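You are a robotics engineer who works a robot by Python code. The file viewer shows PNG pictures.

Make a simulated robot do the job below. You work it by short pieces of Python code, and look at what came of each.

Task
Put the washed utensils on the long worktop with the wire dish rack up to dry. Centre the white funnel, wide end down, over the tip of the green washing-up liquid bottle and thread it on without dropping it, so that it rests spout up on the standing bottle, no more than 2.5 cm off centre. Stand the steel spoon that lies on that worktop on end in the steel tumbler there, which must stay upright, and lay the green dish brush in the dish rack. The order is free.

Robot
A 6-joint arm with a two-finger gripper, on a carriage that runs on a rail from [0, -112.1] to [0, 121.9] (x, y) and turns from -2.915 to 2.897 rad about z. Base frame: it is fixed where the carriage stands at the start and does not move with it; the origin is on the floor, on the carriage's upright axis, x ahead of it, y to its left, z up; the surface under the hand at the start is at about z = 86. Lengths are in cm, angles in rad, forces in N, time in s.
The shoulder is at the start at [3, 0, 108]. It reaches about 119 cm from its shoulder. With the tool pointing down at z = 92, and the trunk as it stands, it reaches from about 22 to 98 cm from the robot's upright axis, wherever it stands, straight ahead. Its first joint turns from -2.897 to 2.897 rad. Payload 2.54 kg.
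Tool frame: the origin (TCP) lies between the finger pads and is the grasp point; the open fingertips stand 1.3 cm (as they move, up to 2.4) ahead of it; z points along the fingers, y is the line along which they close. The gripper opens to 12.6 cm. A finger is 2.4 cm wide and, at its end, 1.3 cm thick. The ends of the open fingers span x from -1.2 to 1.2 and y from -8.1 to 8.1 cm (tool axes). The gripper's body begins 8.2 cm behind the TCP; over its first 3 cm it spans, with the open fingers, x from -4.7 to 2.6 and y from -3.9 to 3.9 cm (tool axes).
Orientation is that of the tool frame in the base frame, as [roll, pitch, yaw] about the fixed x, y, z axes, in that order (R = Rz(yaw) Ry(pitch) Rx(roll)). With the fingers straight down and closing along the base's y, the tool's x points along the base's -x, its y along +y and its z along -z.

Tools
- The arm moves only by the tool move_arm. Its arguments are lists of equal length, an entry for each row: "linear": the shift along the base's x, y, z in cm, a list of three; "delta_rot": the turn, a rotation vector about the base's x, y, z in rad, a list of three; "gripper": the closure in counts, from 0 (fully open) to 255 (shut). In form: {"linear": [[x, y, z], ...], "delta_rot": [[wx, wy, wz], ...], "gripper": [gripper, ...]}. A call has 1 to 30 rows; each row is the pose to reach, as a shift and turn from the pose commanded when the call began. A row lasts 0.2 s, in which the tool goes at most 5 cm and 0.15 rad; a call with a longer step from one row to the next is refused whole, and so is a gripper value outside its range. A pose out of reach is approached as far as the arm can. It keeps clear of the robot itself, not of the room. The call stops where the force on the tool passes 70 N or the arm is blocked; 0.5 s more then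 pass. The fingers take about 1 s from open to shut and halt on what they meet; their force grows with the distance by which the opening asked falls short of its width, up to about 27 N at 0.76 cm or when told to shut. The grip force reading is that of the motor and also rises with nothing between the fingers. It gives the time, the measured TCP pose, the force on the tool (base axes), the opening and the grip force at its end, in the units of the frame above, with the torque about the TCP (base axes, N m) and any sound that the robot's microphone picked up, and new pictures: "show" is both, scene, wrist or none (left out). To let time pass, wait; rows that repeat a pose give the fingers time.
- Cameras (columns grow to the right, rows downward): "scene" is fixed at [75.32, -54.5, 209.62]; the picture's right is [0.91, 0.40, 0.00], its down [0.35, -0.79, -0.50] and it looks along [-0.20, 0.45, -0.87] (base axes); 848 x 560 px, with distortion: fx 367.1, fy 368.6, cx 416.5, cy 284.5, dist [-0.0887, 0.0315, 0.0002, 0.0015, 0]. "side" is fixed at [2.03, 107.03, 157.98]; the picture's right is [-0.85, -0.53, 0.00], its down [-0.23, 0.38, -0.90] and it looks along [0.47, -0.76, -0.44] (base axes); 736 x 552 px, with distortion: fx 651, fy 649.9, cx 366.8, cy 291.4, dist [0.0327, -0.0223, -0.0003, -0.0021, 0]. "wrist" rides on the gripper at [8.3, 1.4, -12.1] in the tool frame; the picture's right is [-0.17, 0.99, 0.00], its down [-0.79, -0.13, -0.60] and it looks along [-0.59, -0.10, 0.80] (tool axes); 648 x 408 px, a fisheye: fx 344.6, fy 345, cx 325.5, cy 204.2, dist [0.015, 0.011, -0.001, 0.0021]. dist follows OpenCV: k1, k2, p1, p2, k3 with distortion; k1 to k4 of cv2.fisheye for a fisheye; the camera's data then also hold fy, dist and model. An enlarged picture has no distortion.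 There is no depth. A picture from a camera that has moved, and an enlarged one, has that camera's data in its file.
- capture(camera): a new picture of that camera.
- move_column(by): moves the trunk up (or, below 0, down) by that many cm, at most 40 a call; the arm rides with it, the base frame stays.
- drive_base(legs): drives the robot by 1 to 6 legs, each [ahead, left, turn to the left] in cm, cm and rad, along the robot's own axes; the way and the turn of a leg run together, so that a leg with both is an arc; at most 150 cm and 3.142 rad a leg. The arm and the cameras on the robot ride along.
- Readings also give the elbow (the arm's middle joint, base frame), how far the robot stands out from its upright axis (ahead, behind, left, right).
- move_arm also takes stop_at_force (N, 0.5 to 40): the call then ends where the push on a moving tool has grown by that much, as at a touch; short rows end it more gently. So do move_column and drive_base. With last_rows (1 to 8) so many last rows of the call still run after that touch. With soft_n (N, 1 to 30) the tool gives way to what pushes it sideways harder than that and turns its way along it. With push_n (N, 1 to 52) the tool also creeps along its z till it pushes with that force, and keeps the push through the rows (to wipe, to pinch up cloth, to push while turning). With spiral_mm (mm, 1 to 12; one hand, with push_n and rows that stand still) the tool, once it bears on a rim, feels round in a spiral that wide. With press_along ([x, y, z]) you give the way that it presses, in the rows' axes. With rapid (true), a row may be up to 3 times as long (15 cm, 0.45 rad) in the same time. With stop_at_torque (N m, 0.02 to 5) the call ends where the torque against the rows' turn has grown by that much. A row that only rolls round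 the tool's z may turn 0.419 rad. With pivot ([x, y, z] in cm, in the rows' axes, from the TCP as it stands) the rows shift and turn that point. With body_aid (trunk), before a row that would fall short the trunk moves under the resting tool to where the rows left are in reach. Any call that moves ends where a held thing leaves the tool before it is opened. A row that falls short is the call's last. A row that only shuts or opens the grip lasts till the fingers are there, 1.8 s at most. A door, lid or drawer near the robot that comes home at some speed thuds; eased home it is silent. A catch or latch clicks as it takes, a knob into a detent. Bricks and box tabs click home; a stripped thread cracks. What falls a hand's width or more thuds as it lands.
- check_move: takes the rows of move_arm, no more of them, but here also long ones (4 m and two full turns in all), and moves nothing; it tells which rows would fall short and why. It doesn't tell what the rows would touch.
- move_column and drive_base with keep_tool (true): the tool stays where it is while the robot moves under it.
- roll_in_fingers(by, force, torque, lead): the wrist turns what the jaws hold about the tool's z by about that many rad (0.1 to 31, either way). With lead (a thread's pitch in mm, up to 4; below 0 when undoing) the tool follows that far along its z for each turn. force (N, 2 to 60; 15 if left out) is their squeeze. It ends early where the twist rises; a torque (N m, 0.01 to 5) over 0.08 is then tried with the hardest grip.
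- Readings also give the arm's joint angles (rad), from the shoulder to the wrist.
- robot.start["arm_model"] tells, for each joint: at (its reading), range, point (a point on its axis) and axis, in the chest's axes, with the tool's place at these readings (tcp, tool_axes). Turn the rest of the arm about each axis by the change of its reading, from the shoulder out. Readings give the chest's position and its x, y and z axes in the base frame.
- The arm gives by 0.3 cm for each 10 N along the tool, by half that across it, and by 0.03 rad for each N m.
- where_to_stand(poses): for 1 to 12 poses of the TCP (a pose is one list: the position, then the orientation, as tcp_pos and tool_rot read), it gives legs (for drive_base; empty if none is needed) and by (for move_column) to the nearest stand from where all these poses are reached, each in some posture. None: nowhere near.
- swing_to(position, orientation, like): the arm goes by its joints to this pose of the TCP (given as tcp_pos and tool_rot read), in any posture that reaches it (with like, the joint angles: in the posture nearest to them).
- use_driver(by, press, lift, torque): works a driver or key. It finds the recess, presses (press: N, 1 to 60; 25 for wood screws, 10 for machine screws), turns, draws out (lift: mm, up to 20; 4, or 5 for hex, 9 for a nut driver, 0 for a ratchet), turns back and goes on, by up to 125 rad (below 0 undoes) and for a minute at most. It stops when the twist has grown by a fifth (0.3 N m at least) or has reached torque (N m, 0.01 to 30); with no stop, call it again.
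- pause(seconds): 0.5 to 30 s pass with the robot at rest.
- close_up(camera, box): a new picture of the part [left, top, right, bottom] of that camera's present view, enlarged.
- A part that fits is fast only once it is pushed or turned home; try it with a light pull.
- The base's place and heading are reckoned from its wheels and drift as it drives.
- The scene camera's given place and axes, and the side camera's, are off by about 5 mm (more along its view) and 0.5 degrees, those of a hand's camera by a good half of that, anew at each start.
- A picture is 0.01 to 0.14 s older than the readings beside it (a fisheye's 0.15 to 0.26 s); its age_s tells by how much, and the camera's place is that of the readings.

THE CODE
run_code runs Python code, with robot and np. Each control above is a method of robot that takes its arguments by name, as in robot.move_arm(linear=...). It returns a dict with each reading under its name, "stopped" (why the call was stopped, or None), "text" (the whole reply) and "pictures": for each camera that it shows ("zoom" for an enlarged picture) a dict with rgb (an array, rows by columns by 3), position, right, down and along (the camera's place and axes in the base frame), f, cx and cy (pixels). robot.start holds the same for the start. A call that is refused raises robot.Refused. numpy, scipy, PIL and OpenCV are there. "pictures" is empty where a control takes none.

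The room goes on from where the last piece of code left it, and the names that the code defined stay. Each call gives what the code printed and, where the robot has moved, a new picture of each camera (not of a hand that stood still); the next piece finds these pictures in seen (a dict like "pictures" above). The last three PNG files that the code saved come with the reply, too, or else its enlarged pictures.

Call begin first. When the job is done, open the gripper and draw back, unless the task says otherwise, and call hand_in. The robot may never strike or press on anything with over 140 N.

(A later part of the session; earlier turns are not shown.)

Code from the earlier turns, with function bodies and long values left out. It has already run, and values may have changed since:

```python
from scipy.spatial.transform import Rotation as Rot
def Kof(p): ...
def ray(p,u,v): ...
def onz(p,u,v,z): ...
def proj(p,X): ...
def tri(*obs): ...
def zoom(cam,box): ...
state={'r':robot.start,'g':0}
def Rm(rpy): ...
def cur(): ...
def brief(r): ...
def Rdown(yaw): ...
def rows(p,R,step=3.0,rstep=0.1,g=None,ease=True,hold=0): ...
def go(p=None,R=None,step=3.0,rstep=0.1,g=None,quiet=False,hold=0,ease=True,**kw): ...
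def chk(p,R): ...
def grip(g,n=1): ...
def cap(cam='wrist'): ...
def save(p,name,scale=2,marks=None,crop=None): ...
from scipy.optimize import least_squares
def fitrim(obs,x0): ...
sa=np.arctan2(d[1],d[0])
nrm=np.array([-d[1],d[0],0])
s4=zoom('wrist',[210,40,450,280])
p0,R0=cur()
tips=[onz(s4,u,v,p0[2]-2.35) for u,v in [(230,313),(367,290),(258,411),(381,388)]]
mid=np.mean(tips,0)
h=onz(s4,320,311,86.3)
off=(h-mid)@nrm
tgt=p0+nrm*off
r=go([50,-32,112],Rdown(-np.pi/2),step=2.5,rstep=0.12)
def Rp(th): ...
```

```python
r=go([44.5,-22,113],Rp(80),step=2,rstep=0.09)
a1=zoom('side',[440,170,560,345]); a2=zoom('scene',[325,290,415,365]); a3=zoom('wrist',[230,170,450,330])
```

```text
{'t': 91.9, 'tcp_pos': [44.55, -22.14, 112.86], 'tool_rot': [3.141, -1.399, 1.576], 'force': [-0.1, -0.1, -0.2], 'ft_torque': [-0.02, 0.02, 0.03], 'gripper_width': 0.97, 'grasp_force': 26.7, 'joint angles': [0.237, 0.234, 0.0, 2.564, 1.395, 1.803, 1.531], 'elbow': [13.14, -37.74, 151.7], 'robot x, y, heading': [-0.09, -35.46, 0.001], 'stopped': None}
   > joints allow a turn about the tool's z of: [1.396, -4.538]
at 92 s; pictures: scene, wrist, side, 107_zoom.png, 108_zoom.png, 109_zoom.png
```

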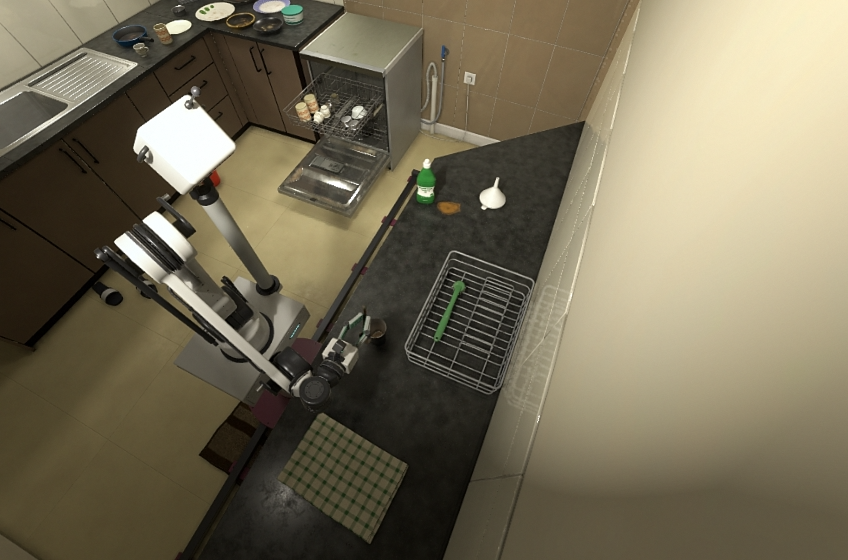

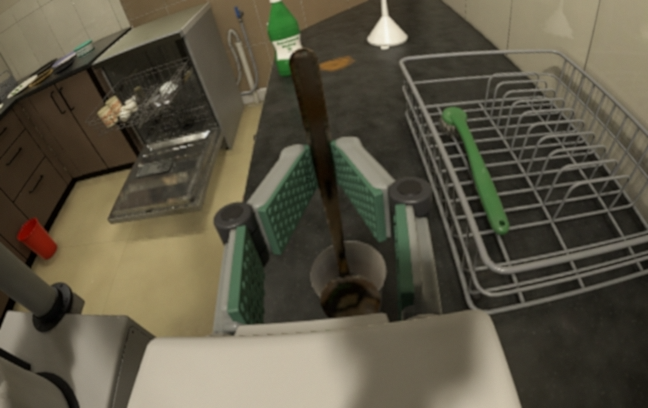

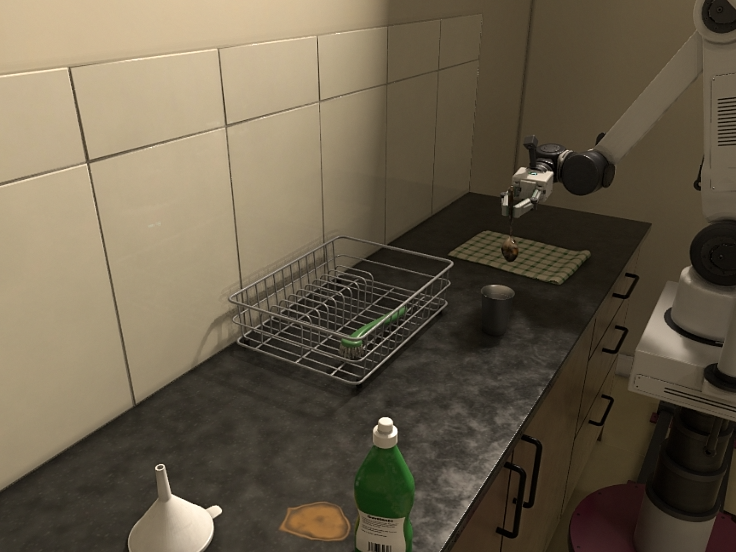

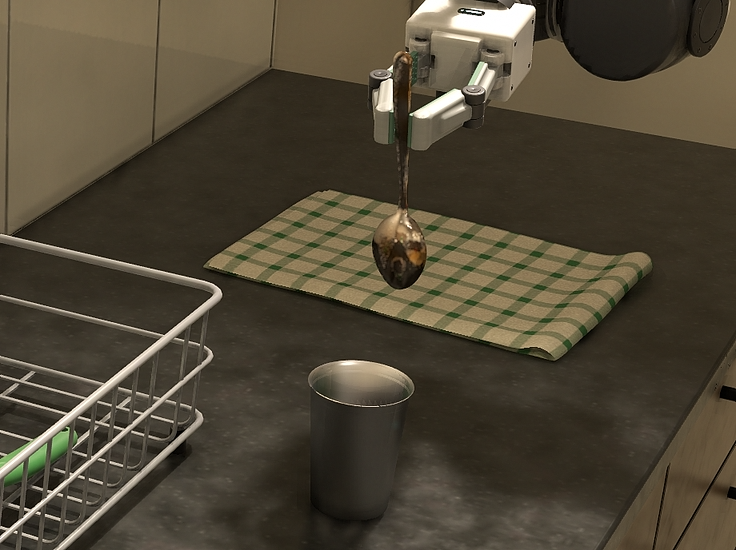

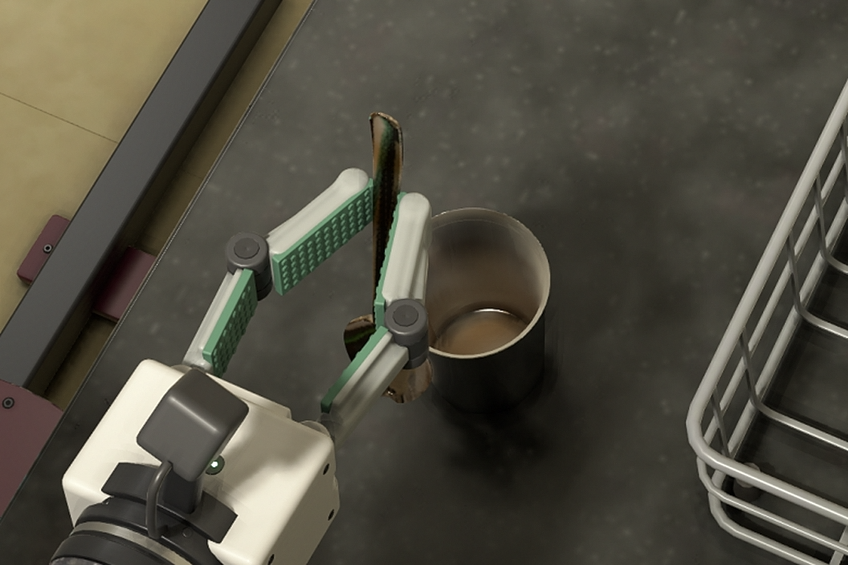

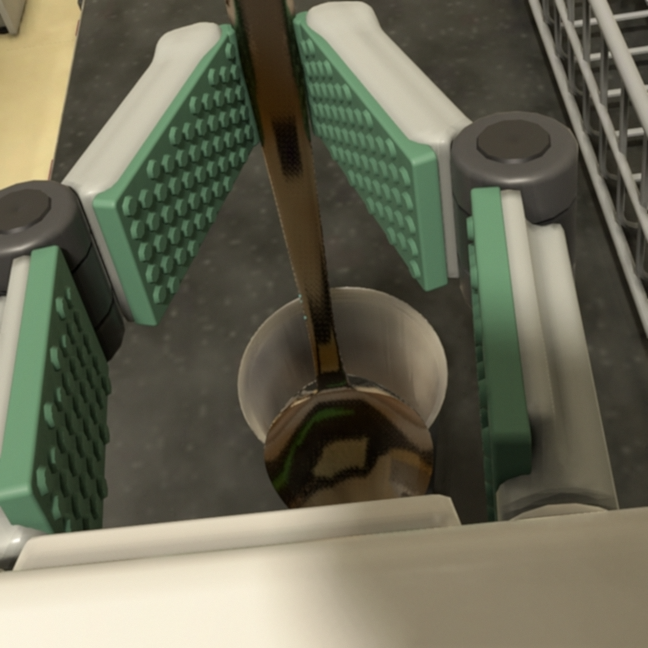

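```python
p0,R0=cur()
tip=tri((a1,399,289),(a2,401,403)); end=tri((a1,402,52),(a2,385,113)); 
print(tip,end); print(R0.inv().apply(tip[0]-p0),R0.inv().apply(end[0]-p0))
print('rim fixed',tri((a1,361,383),(a2,472,283)))
for z in (94.3,95.0):
    P=np.array([onz(a3,u,v,z) for u,v in [(237,385),(448,372),(345,287),(262,323),(420,316),(258,438),(434,420)]])
    s=least_squares(lambda x:np.hypot(P[:,0]-x[0],P[:,1]-x[1])-x[2],[44,-16,3.7]); print(z,s.x,s.fun)
print('pred tip',p0+R0.apply([-13.4,0,1.1]),'end',p0+R0.apply([5.6,0,2.2]))
```

```text
(array([ 44.45, -23.04,  99.43]), [0.31, 0.31]) (array([ 44.16, -18.45, 118.11]), [0.57, 0.57])
[-13.39  -0.1    1.41] [ 5.8  -0.37  2.74]
rim fixed (array([ 43.75, -15.5 ,  95.36]), [0.5, 0.5])
94.3 [ 44.03 -14.23   3.77] [-0.01  0.03  0.02  0.02 -0.06 -0.02  0.01]
95.0 [ 44.08 -14.67   3.68] [-0.01  0.03  0.02  0.02 -0.06 -0.02  0.01]
pred tip [ 44.56 -23.35  99.47] end [ 44.54 -19.02 118.  ]
at 92 s; pictures: none, as the robot has not moved
```

```python
TIP=np.array([-13.4,0,1.2])
def tcp_for_tip(t,R): return np.array(t,float)-R.apply(TIP)
r=go(tcp_for_tip([44.05,-15.9,99.5],Rp(80)),Rp(80),step=1.5,quiet=True)
r=go(tcp_for_tip([44.05,-15.9,95.6],Rp(80)),Rp(80),step=0.8,stop_at_force=2)
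a1=zoom('side',[450,200,550,345]); a2=zoom('scene',[335,285,415,355]); a3=zoom('wrist',[230,170,450,330])
```

```text
{'t': 96.2, 'tcp_pos': [44.01, -14.64, 109.12], 'tool_rot': [3.13, -1.395, 1.588], 'force': [0.6, 0.4, -0.4], 'ft_torque': [0.02, 0.02, -0.01], 'gripper_width': 0.97, 'grasp_force': 26.9, 'joint angles': [0.065, 0.311, 0.0, 2.704, 1.395, 1.634, 1.557], 'elbow': [16.53, -36.14, 150.44], 'robot x, y, heading': [-0.09, -35.46, 0.001], 'stopped': None}
   > joints allow a turn about the tool's z of: [1.396, -4.538]
at 96 s; pictures: scene, wrist, side, 113_zoom.png, 114_zoom.png, 115_zoom.png
```

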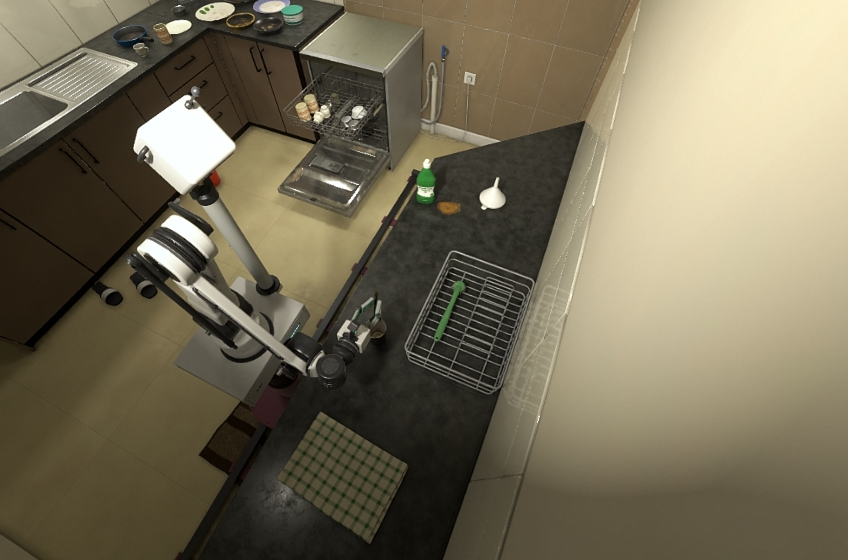

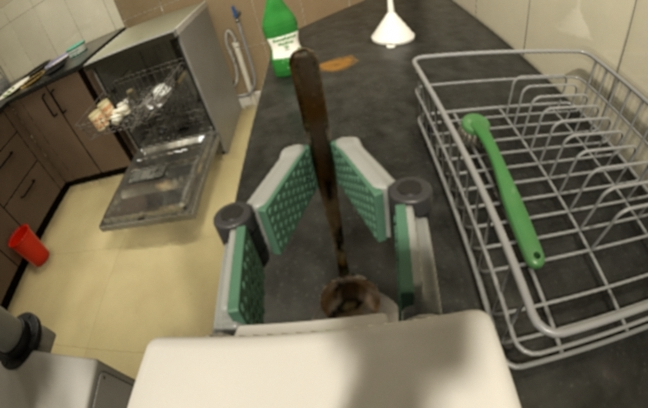

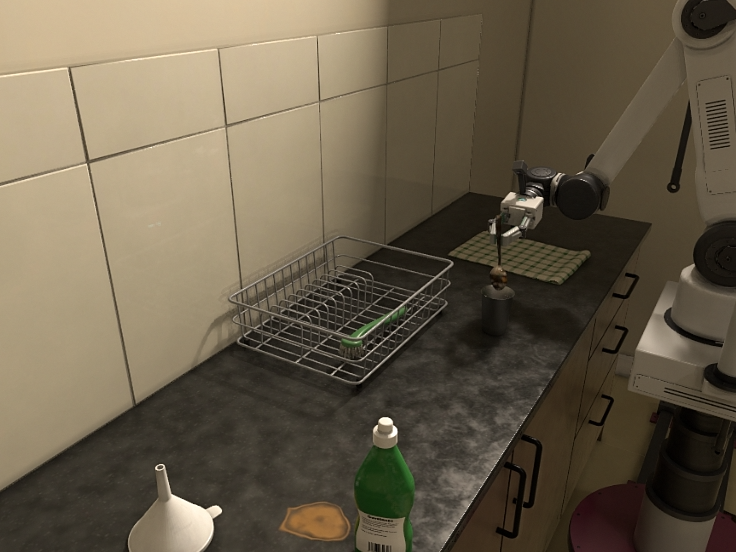

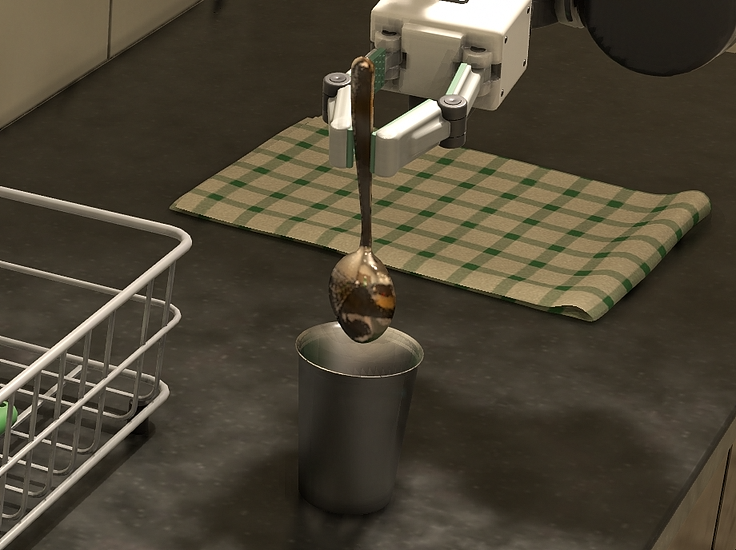

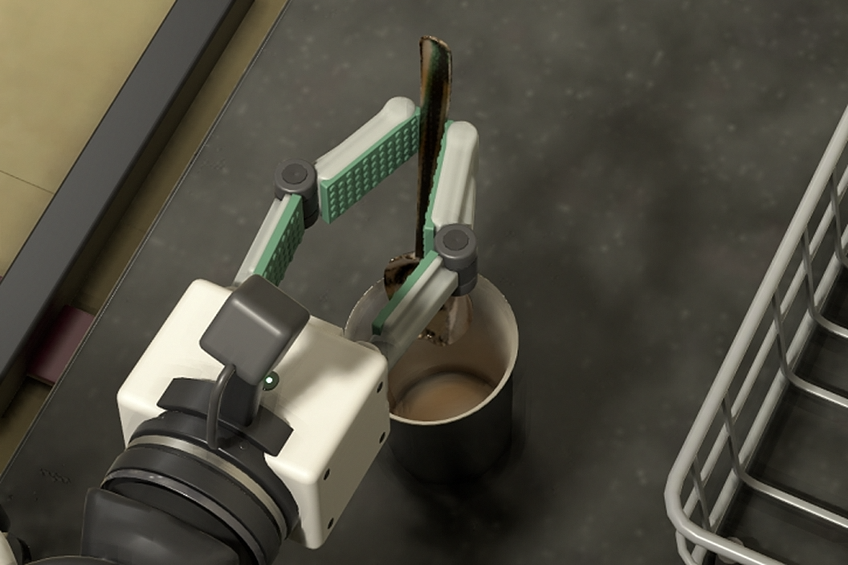

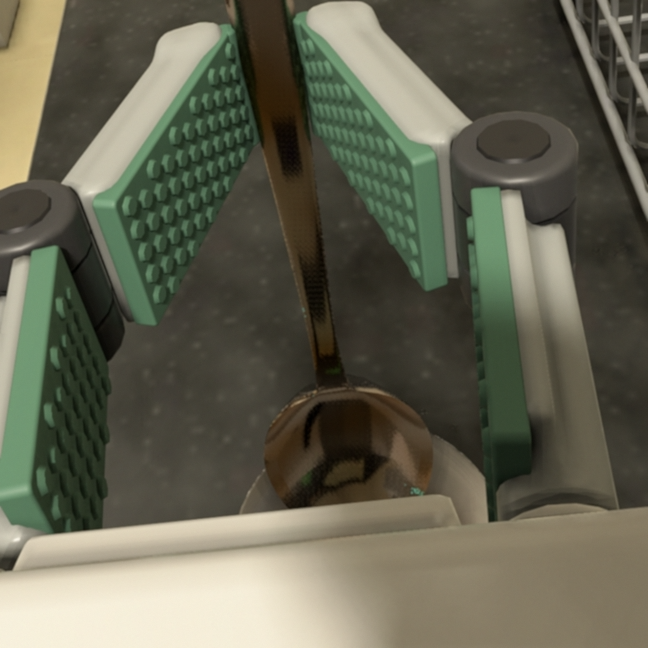

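```python
tp=tri((a1,364,343),(a2,442,344))[0]; rc=tri((a1,360,349),(a2,431,345))[0]; print(tp,rc,tp-rc)
p0,R0=cur(); tipr=p0+R0.apply(TIP); C=tipr-(tp-rc); print('rim centre, robot frame',C)
chk(tcp_for_tip([C[0],C[1]-0.7,86],Rp(68)),Rp(68))
r=go(tcp_for_tip([C[0],C[1]-0.6,90.5],Rp(74)),Rp(74),step=0.7,stop_at_force=2)
if not r['stopped']:
    r=go(tcp_for_tip([C[0],C[1]-0.7,87.6],Rp(69)),Rp(69),step=0.5,stop_at_force=2)
a1=zoom('side',[450,220,550,345]); a2=zoom('scene',[335,290,415,360]); a3=zoom('wrist',[230,170,450,330])
```

```text
[ 43.84 -15.56  95.64] [ 43.68 -15.56  95.32] [ 0.16 -0.    0.32]
rim centre, robot frame [ 43.88 -15.8   95.39]
every row is in reach
{'t': 99.2, 'tcp_pos': [43.87, -13.89, 103.61], 'tool_rot': [-3.138, -1.29, 1.564], 'force': [-0.6, -0.1, -1.0], 'ft_torque': [0.01, 0.02, 0.01], 'gripper_width': 0.97, 'grasp_force': 27.2, 'joint angles': [0.033, 0.4, 0.0, 2.81, 1.29, 1.595, 1.566], 'elbow': [20.31, -36.26, 149.18], 'robot x, y, heading': [-0.09, -35.46, 0.001], 'stopped': None}
   > joints allow a turn about the tool's z of: [1.396, -4.538]
{'t': 101.5, 'tcp_pos': [43.96, -12.75, 100.6], 'tool_rot': [-3.135, -1.201, 1.566], 'force': [0.4, 0.0, -0.6], 'ft_torque': [0.01, 0.03, 0.01], 'gripper_width': 0.97, 'grasp_force': 27.2, 'joint angles': [-0.01, 0.433, 0.0, 2.841, 1.203, 1.555, 1.58], 'elbow': [21.62, -35.08, 148.6], 'robot x, y, heading': [-0.09, -35.46, 0.001], 'stopped': None}
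   > joints allow a turn about the tool's z of: [1.396, -4.538]
at 101 s; pictures: scene, wrist, side, 120_zoom.png, 121_zoom.png, 122_zoom.png
```

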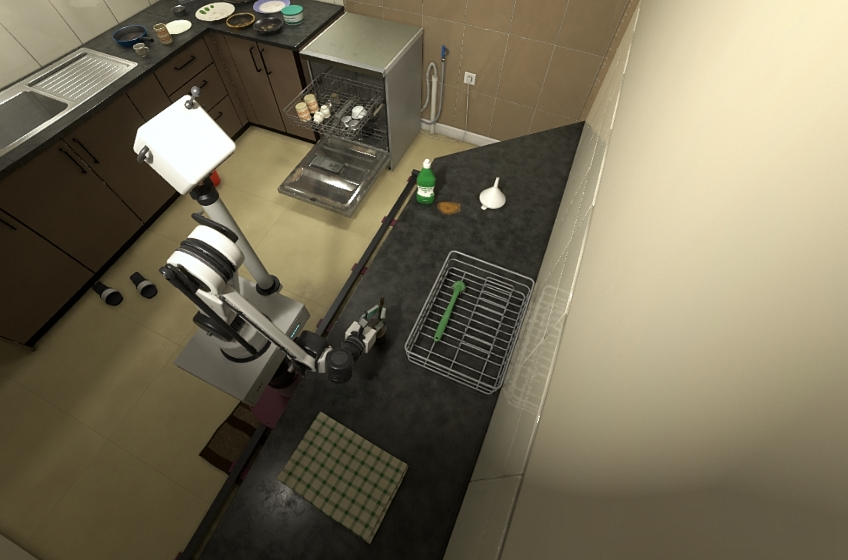

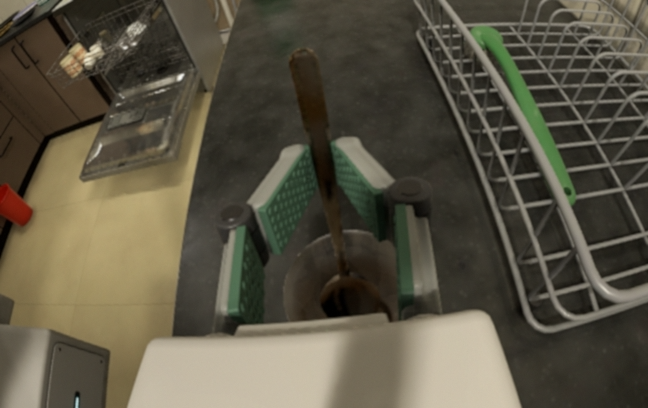

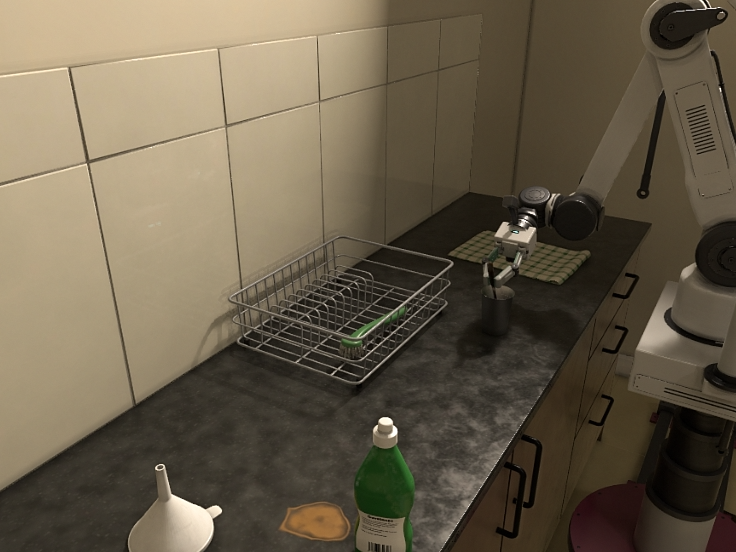

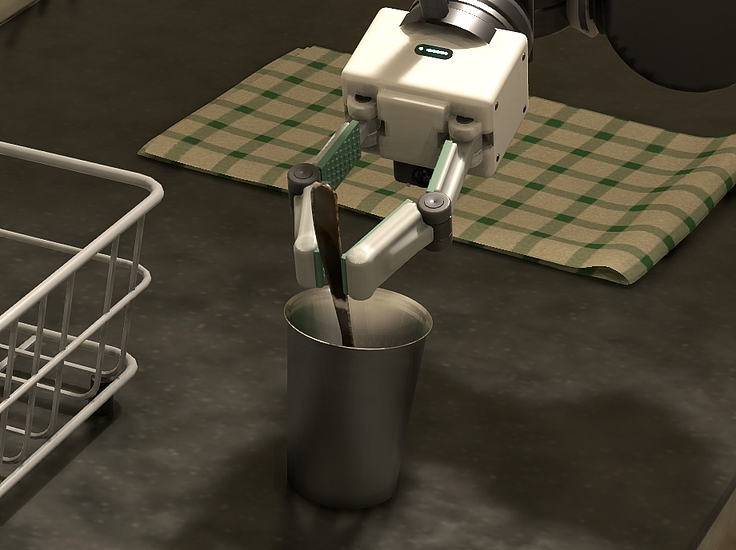

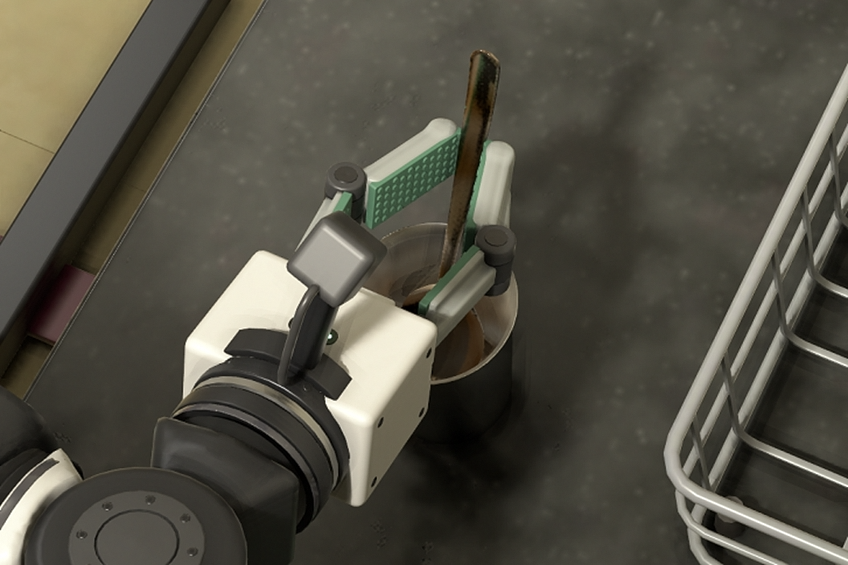

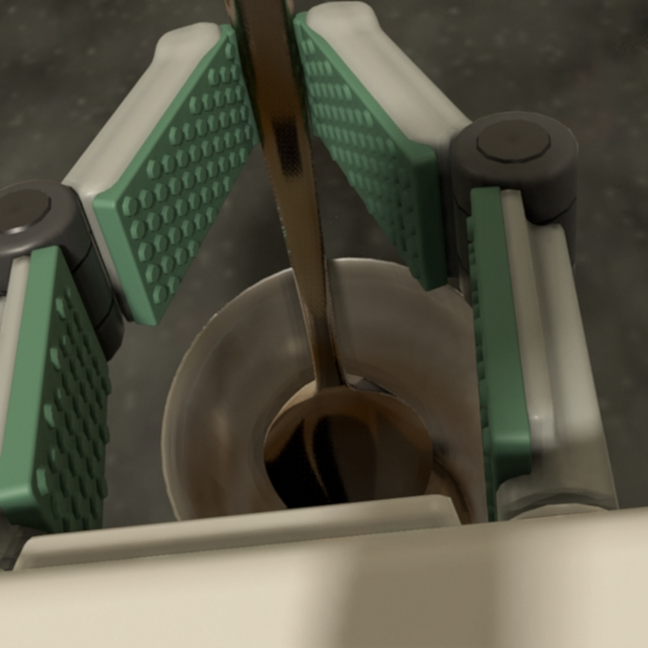

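```python
r=go(tcp_for_tip([C[0],C[1]-0.7,87.2],Rp(67)),Rp(67),step=0.3,rstep=0.02,stop_at_force=2,quiet=True); print(r['stopped'])
r=go(tcp_for_tip([C[0],C[1]-0.7,85.8],Rp(67)),Rp(67),step=0.08,ease=False,stop_at_force=1.8)
p0,R0=cur(); print(p0+R0.apply(TIP))
a1=zoom('side',[450,220,550,345]); a2=zoom('scene',[335,290,415,360]); a3=zoom('wrist',[230,170,450,330])
```

```text
None
{'t': 106.7, 'tcp_pos': [43.81, -12.35, 99.0], 'tool_rot': [-3.14, -1.172, 1.567], 'force': [-0.7, -0.5, 0.3], 'ft_torque': [-0.05, 0.02, -0.01], 'gripper_width': 0.97, 'grasp_force': 26.8, 'joint angles': [-0.028, 0.461, 0.0, 2.873, 1.171, 1.539, 1.585], 'elbow': [23.04, -34.59, 148.0], 'robot x, y, heading': [-0.09, -35.46, 0.001], 'stopped': "stopped in row 15: the force on the tool changed by as much as was asked; the commanded pose now lies on the row's line, as far along as the tool got"}
   > joints allow a turn about the tool's z of: [1.396, -4.538]
   > stopped in row 15: the force on the tool changed by as much as was asked; the commanded pose now lies on the row's line, as far along as the tool got
[ 43.79 -16.45  86.19]
at 107 s; pictures: scene, wrist, side, 126_zoom.png, 127_zoom.png, 128_zoom.png
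```

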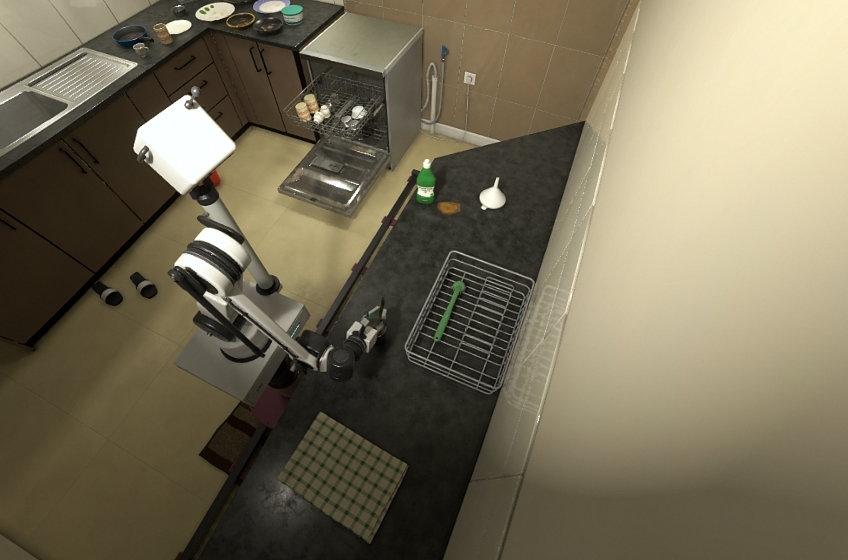

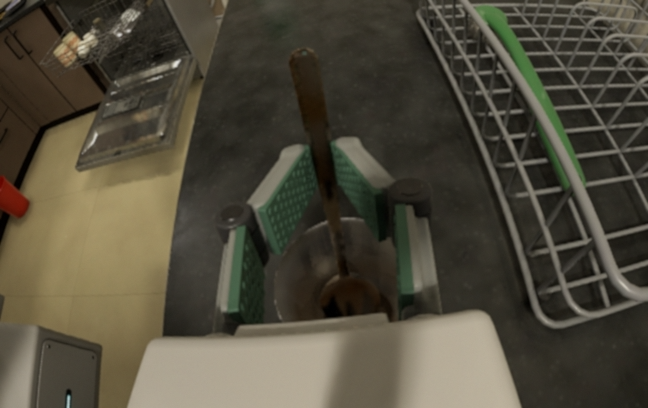

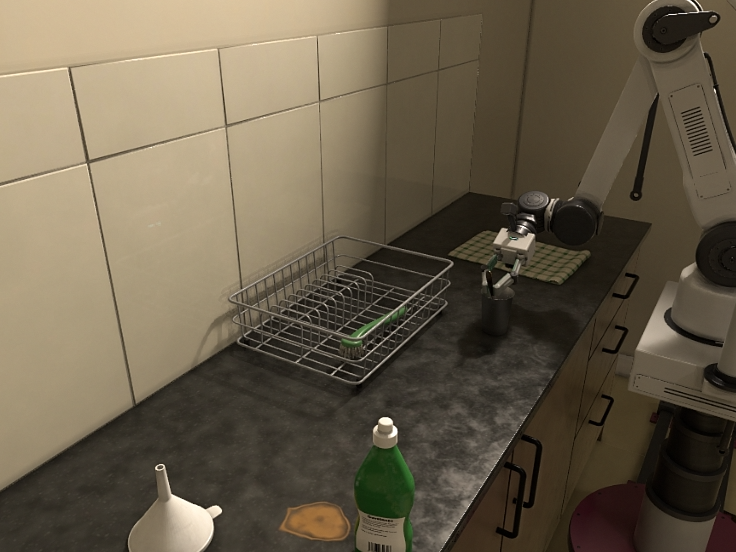

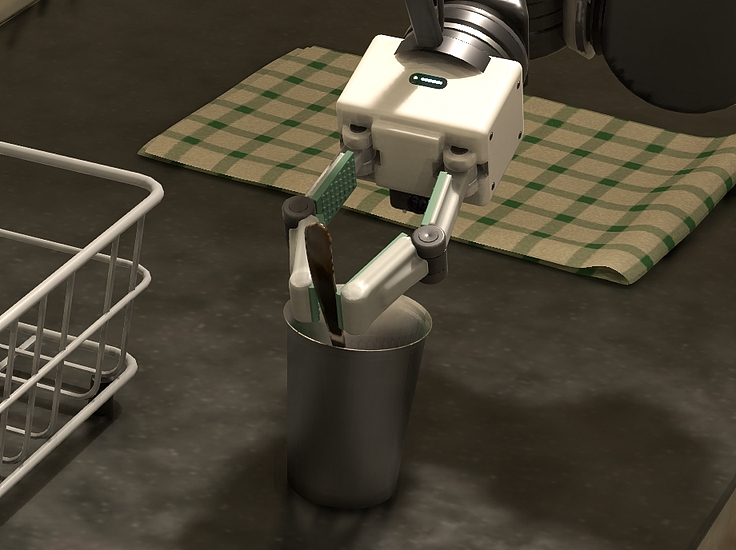

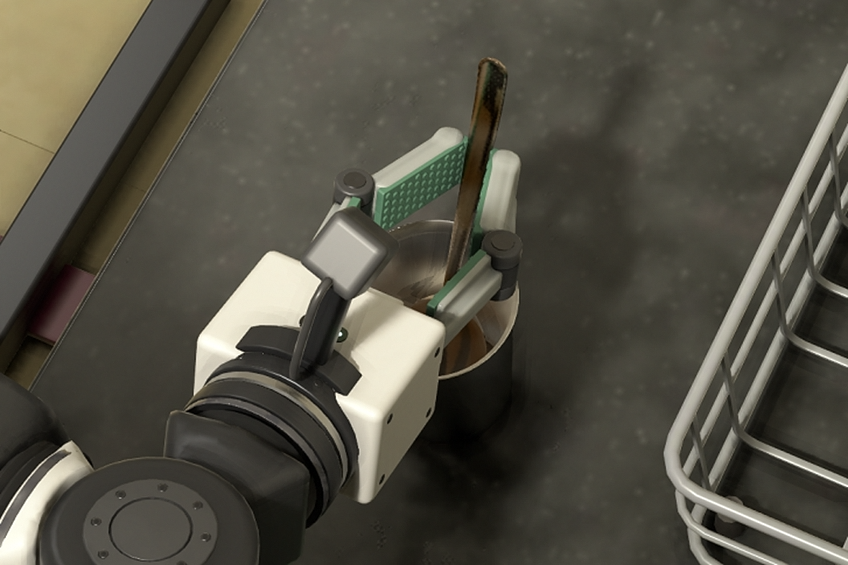

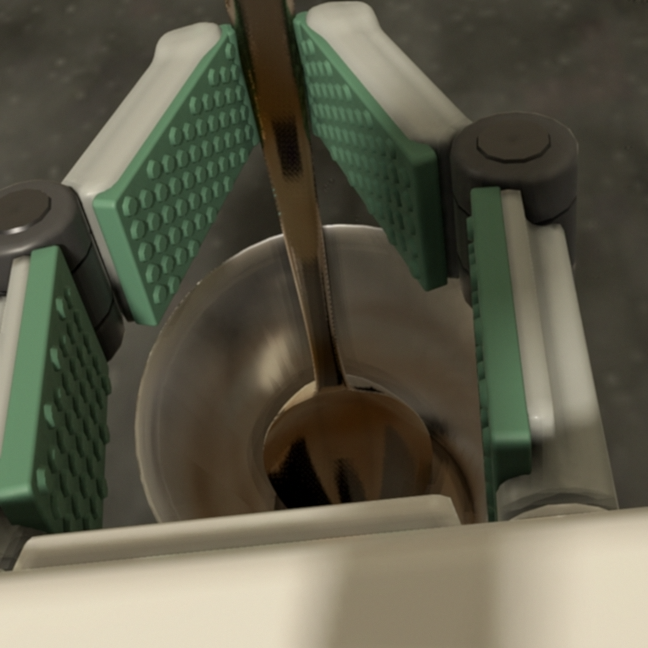

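```python
gs=[240,235,230,225,220,212,204,195,185,170]
r=robot.move_arm(linear=[[0,0,0]]*len(gs),delta_rot=[[0,0,0]]*len(gs),gripper=gs); state['r']=r; state['g']=170; brief(r)
r=robot.pause(seconds=1.0); state['r']=r
a1=zoom('side',[450,220,550,345]); a2=zoom('scene',[335,290,415,360])
```

```text
{'t': 109.7, 'tcp_pos': [43.84, -12.35, 99.0], 'tool_rot': [-3.138, -1.17, 1.575], 'force': [-0.6, 0.2, 0.3], 'ft_torque': [0.01, -0.01, 0.01], 'gripper_width': 4.04, 'grasp_force': 0.3, 'joint angles': [-0.028, 0.463, 0.0, 2.871, 1.171, 1.545, 1.583], 'elbow': [23.04, -34.59, 148.0], 'robot x, y, heading': [-0.09, -35.46, 0.001], 'stopped': None}
   > mean force: [0.07, 0.06, -0.03]
   > joints allow a turn about the tool's z of: [1.396, -4.538]
at 111 s; pictures: scene, wrist, side, 132_zoom.png, 133_zoom.png
```

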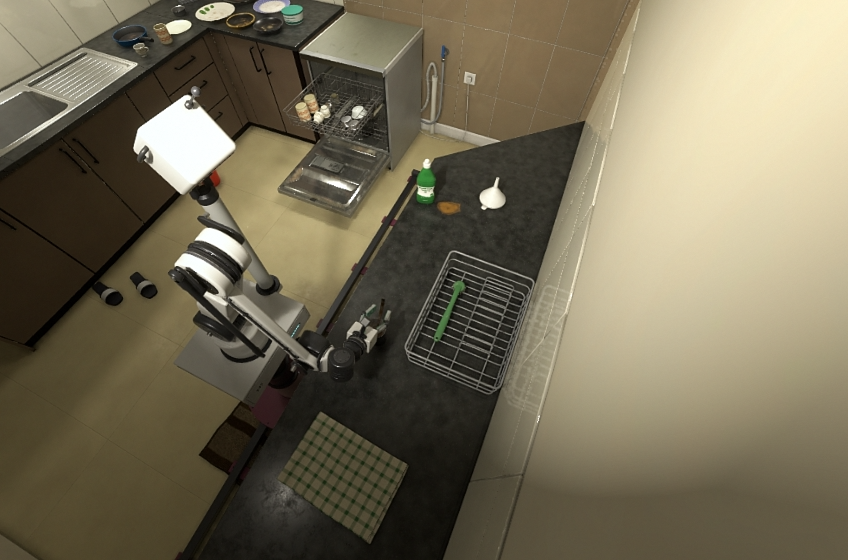

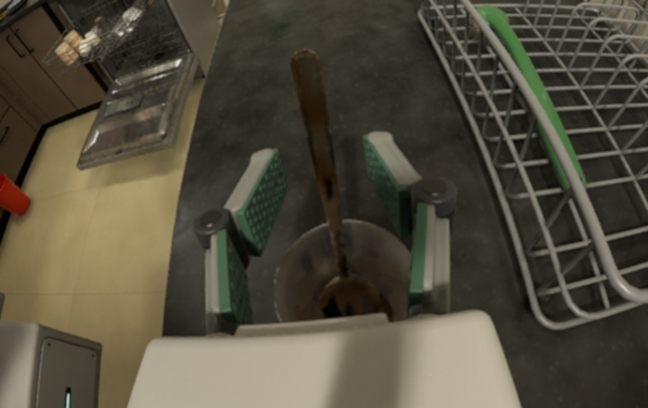

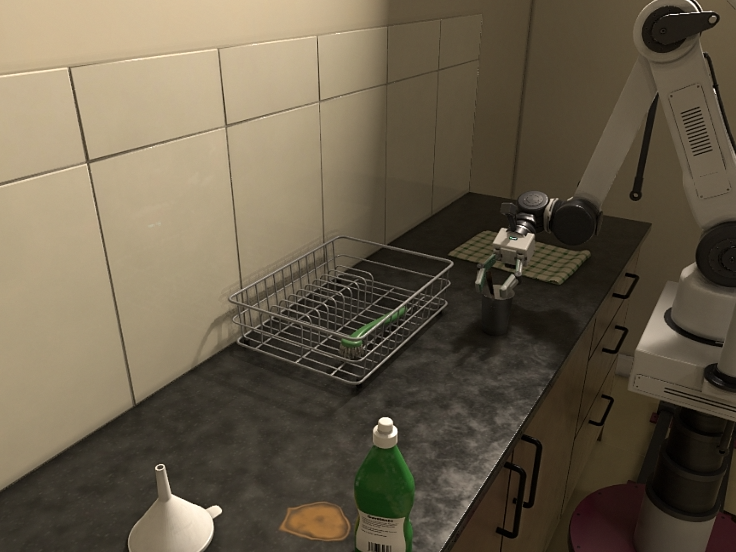

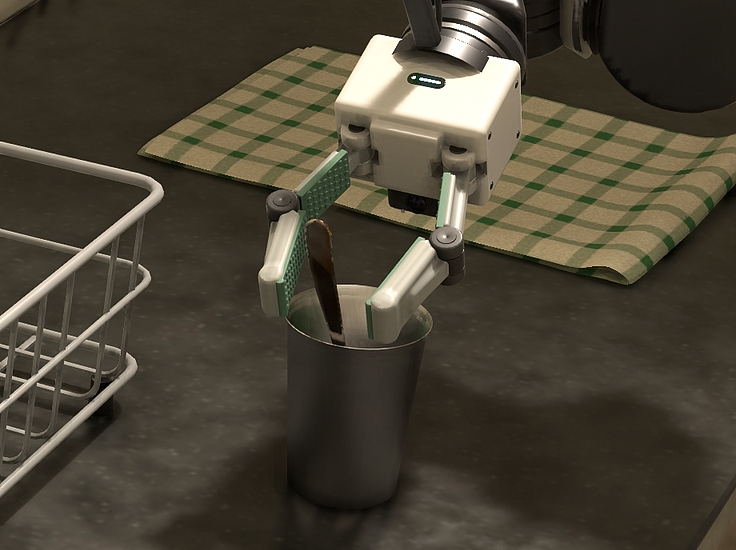

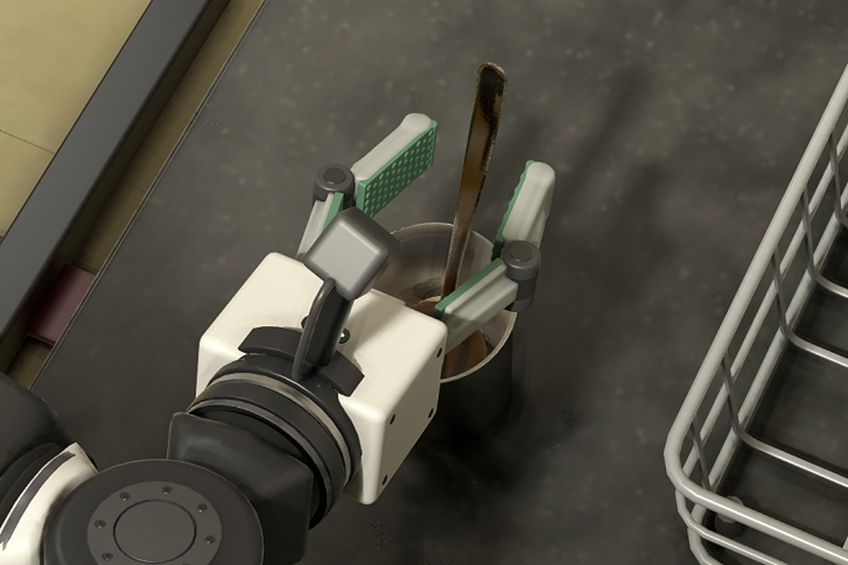

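```python
p0,R0=cur()
r=go(p0+[0,-5,4],Rp(67),step=1,quiet=True); print(r['stopped'])
r=go([45,-24,118],Rp(55),step=2.5,quiet=True); print(r['stopped'])
r=go([48,-30,124],Rp(0),step=2.5,quiet=True); print(r['stopped'])
r=go([50,-30,128],Rdown(0),step=2.5,rstep=0.14)
a1=zoom('side',[450,240,550,345]); a2=zoom('scene',[335,290,415,360])
```

```text
None
None
None
{'t': 122.0, 'tcp_pos': [49.92, -30.05, 127.83], 'tool_rot': [3.138, 0.004, 3.14], 'force': [0.1, 0.4, 0.0], 'ft_torque': [0.0, 0.02, 0.0], 'gripper_width': 4.04, 'grasp_force': 0.1, 'joint angles': [-0.108, -0.091, 0.0, 1.597, 0.003, 1.567, 0.113], 'elbow': [-1.09, -35.85, 152.47], 'robot x, y, heading': [-0.09, -35.46, 0.001], 'stopped': None}
   > joints allow a turn about the tool's z of: [2.793, -2.967]
at 122 s; pictures: scene, wrist, side, 139_zoom.png, 140_zoom.png
```

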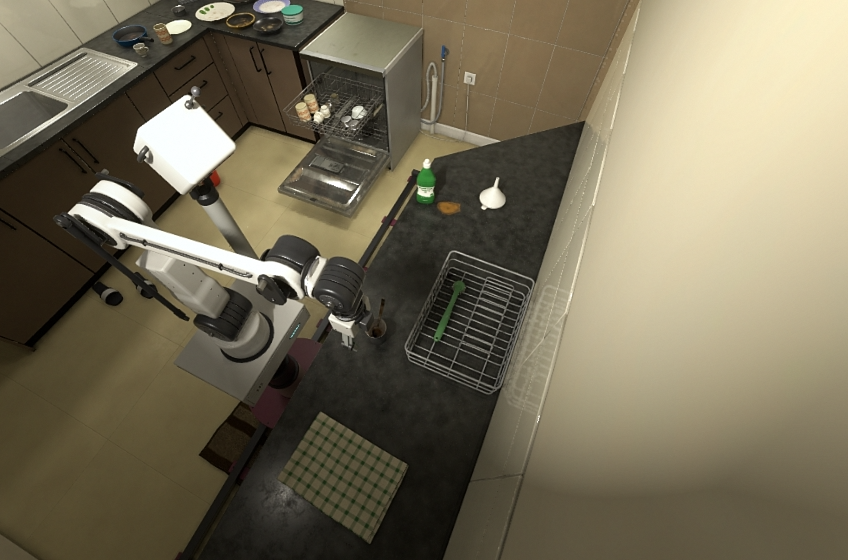

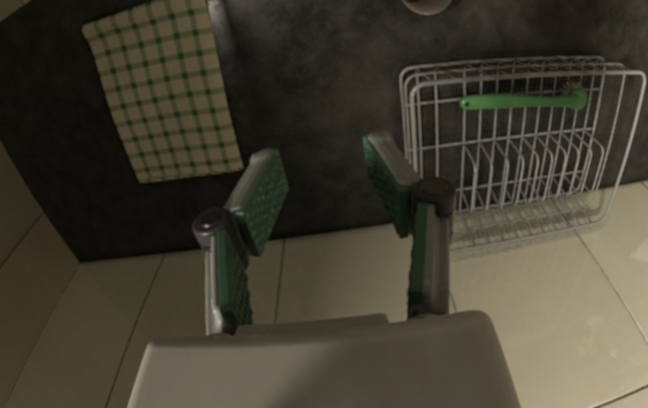

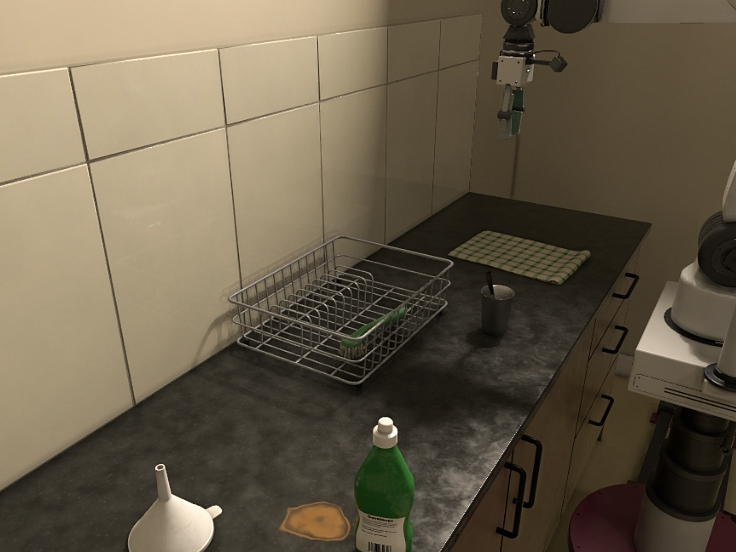

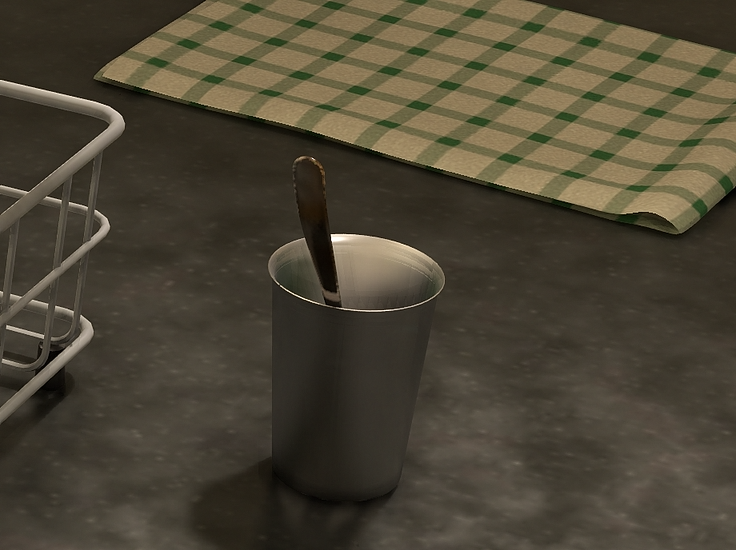

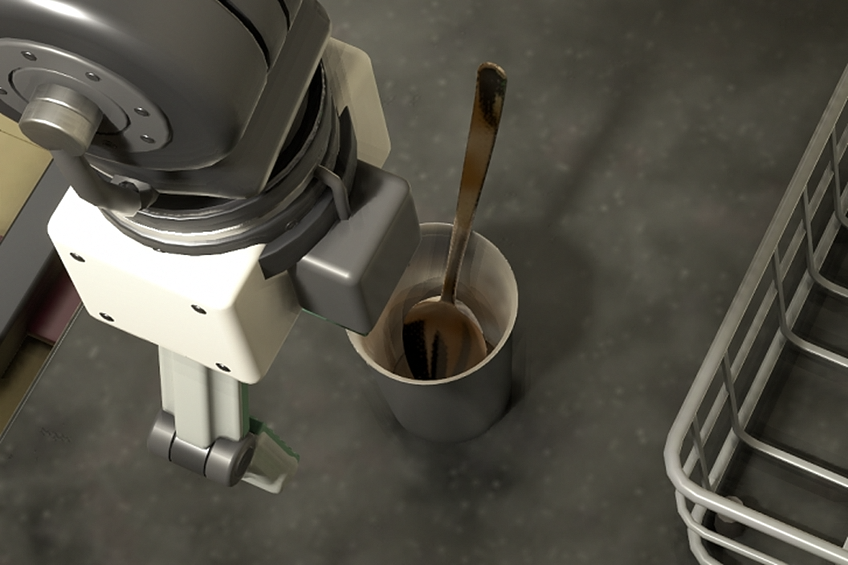

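```python
r=robot.drive_base(legs=[[0,47.5,0]]); state['r']=r; brief(r)
r=go([55,50,124],Rdown(0.7),g=130,quiet=True)
r=go([55,59.5,112],Rdown(0.7))
f1=zoom('wrist',[210,40,450,280]); f2=zoom('side',[110,440,250,552]); f3=zoom('scene',[462,165,522,220])
```

```text
{'t': 125.0, 'tcp_pos': [50.01, 17.26, 127.94], 'tool_rot': [3.138, 0.004, 3.138], 'force': [0.6, 0.1, -0.2], 'ft_torque': [-0.02, 0.0, 0.03], 'gripper_width': 4.04, 'grasp_force': 0.0, 'joint angles': [-0.108, -0.091, 0.0, 1.595, 0.003, 1.567, 0.113], 'elbow': [-1.38, 11.32, 152.24], 'robot x, y, heading': [-0.05, 11.87, 0.005], 'stopped': None}
{'t': 128.4, 'tcp_pos': [54.12, 44.08, 124.62], 'tool_rot': [-3.141, 0.004, -2.568], 'force': [0.4, 0.2, 0.1], 'ft_torque': [0.01, -0.01, 0.0], 'gripper_width': 6.06, 'grasp_force': 0.1, 'joint angles': [-0.557, 0.206, 0.0, 1.658, 0.0, 1.567, -0.01], 'elbow': [10.94, 16.63, 151.97], 'robot x, y, heading': [-0.04, 11.92, 0.005], 'stopped': None}
   > out of reach, approached as far as the arm can: row 1 (row 1: the arm would meet the robot's body; short by 0.9 cm and 0.0 rad)
   > joints allow a turn about the tool's z of: [2.967, -2.967]
at 128 s; pictures: scene, wrist, side, 145_zoom.png, 146_zoom.png, 147_zoom.png
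```

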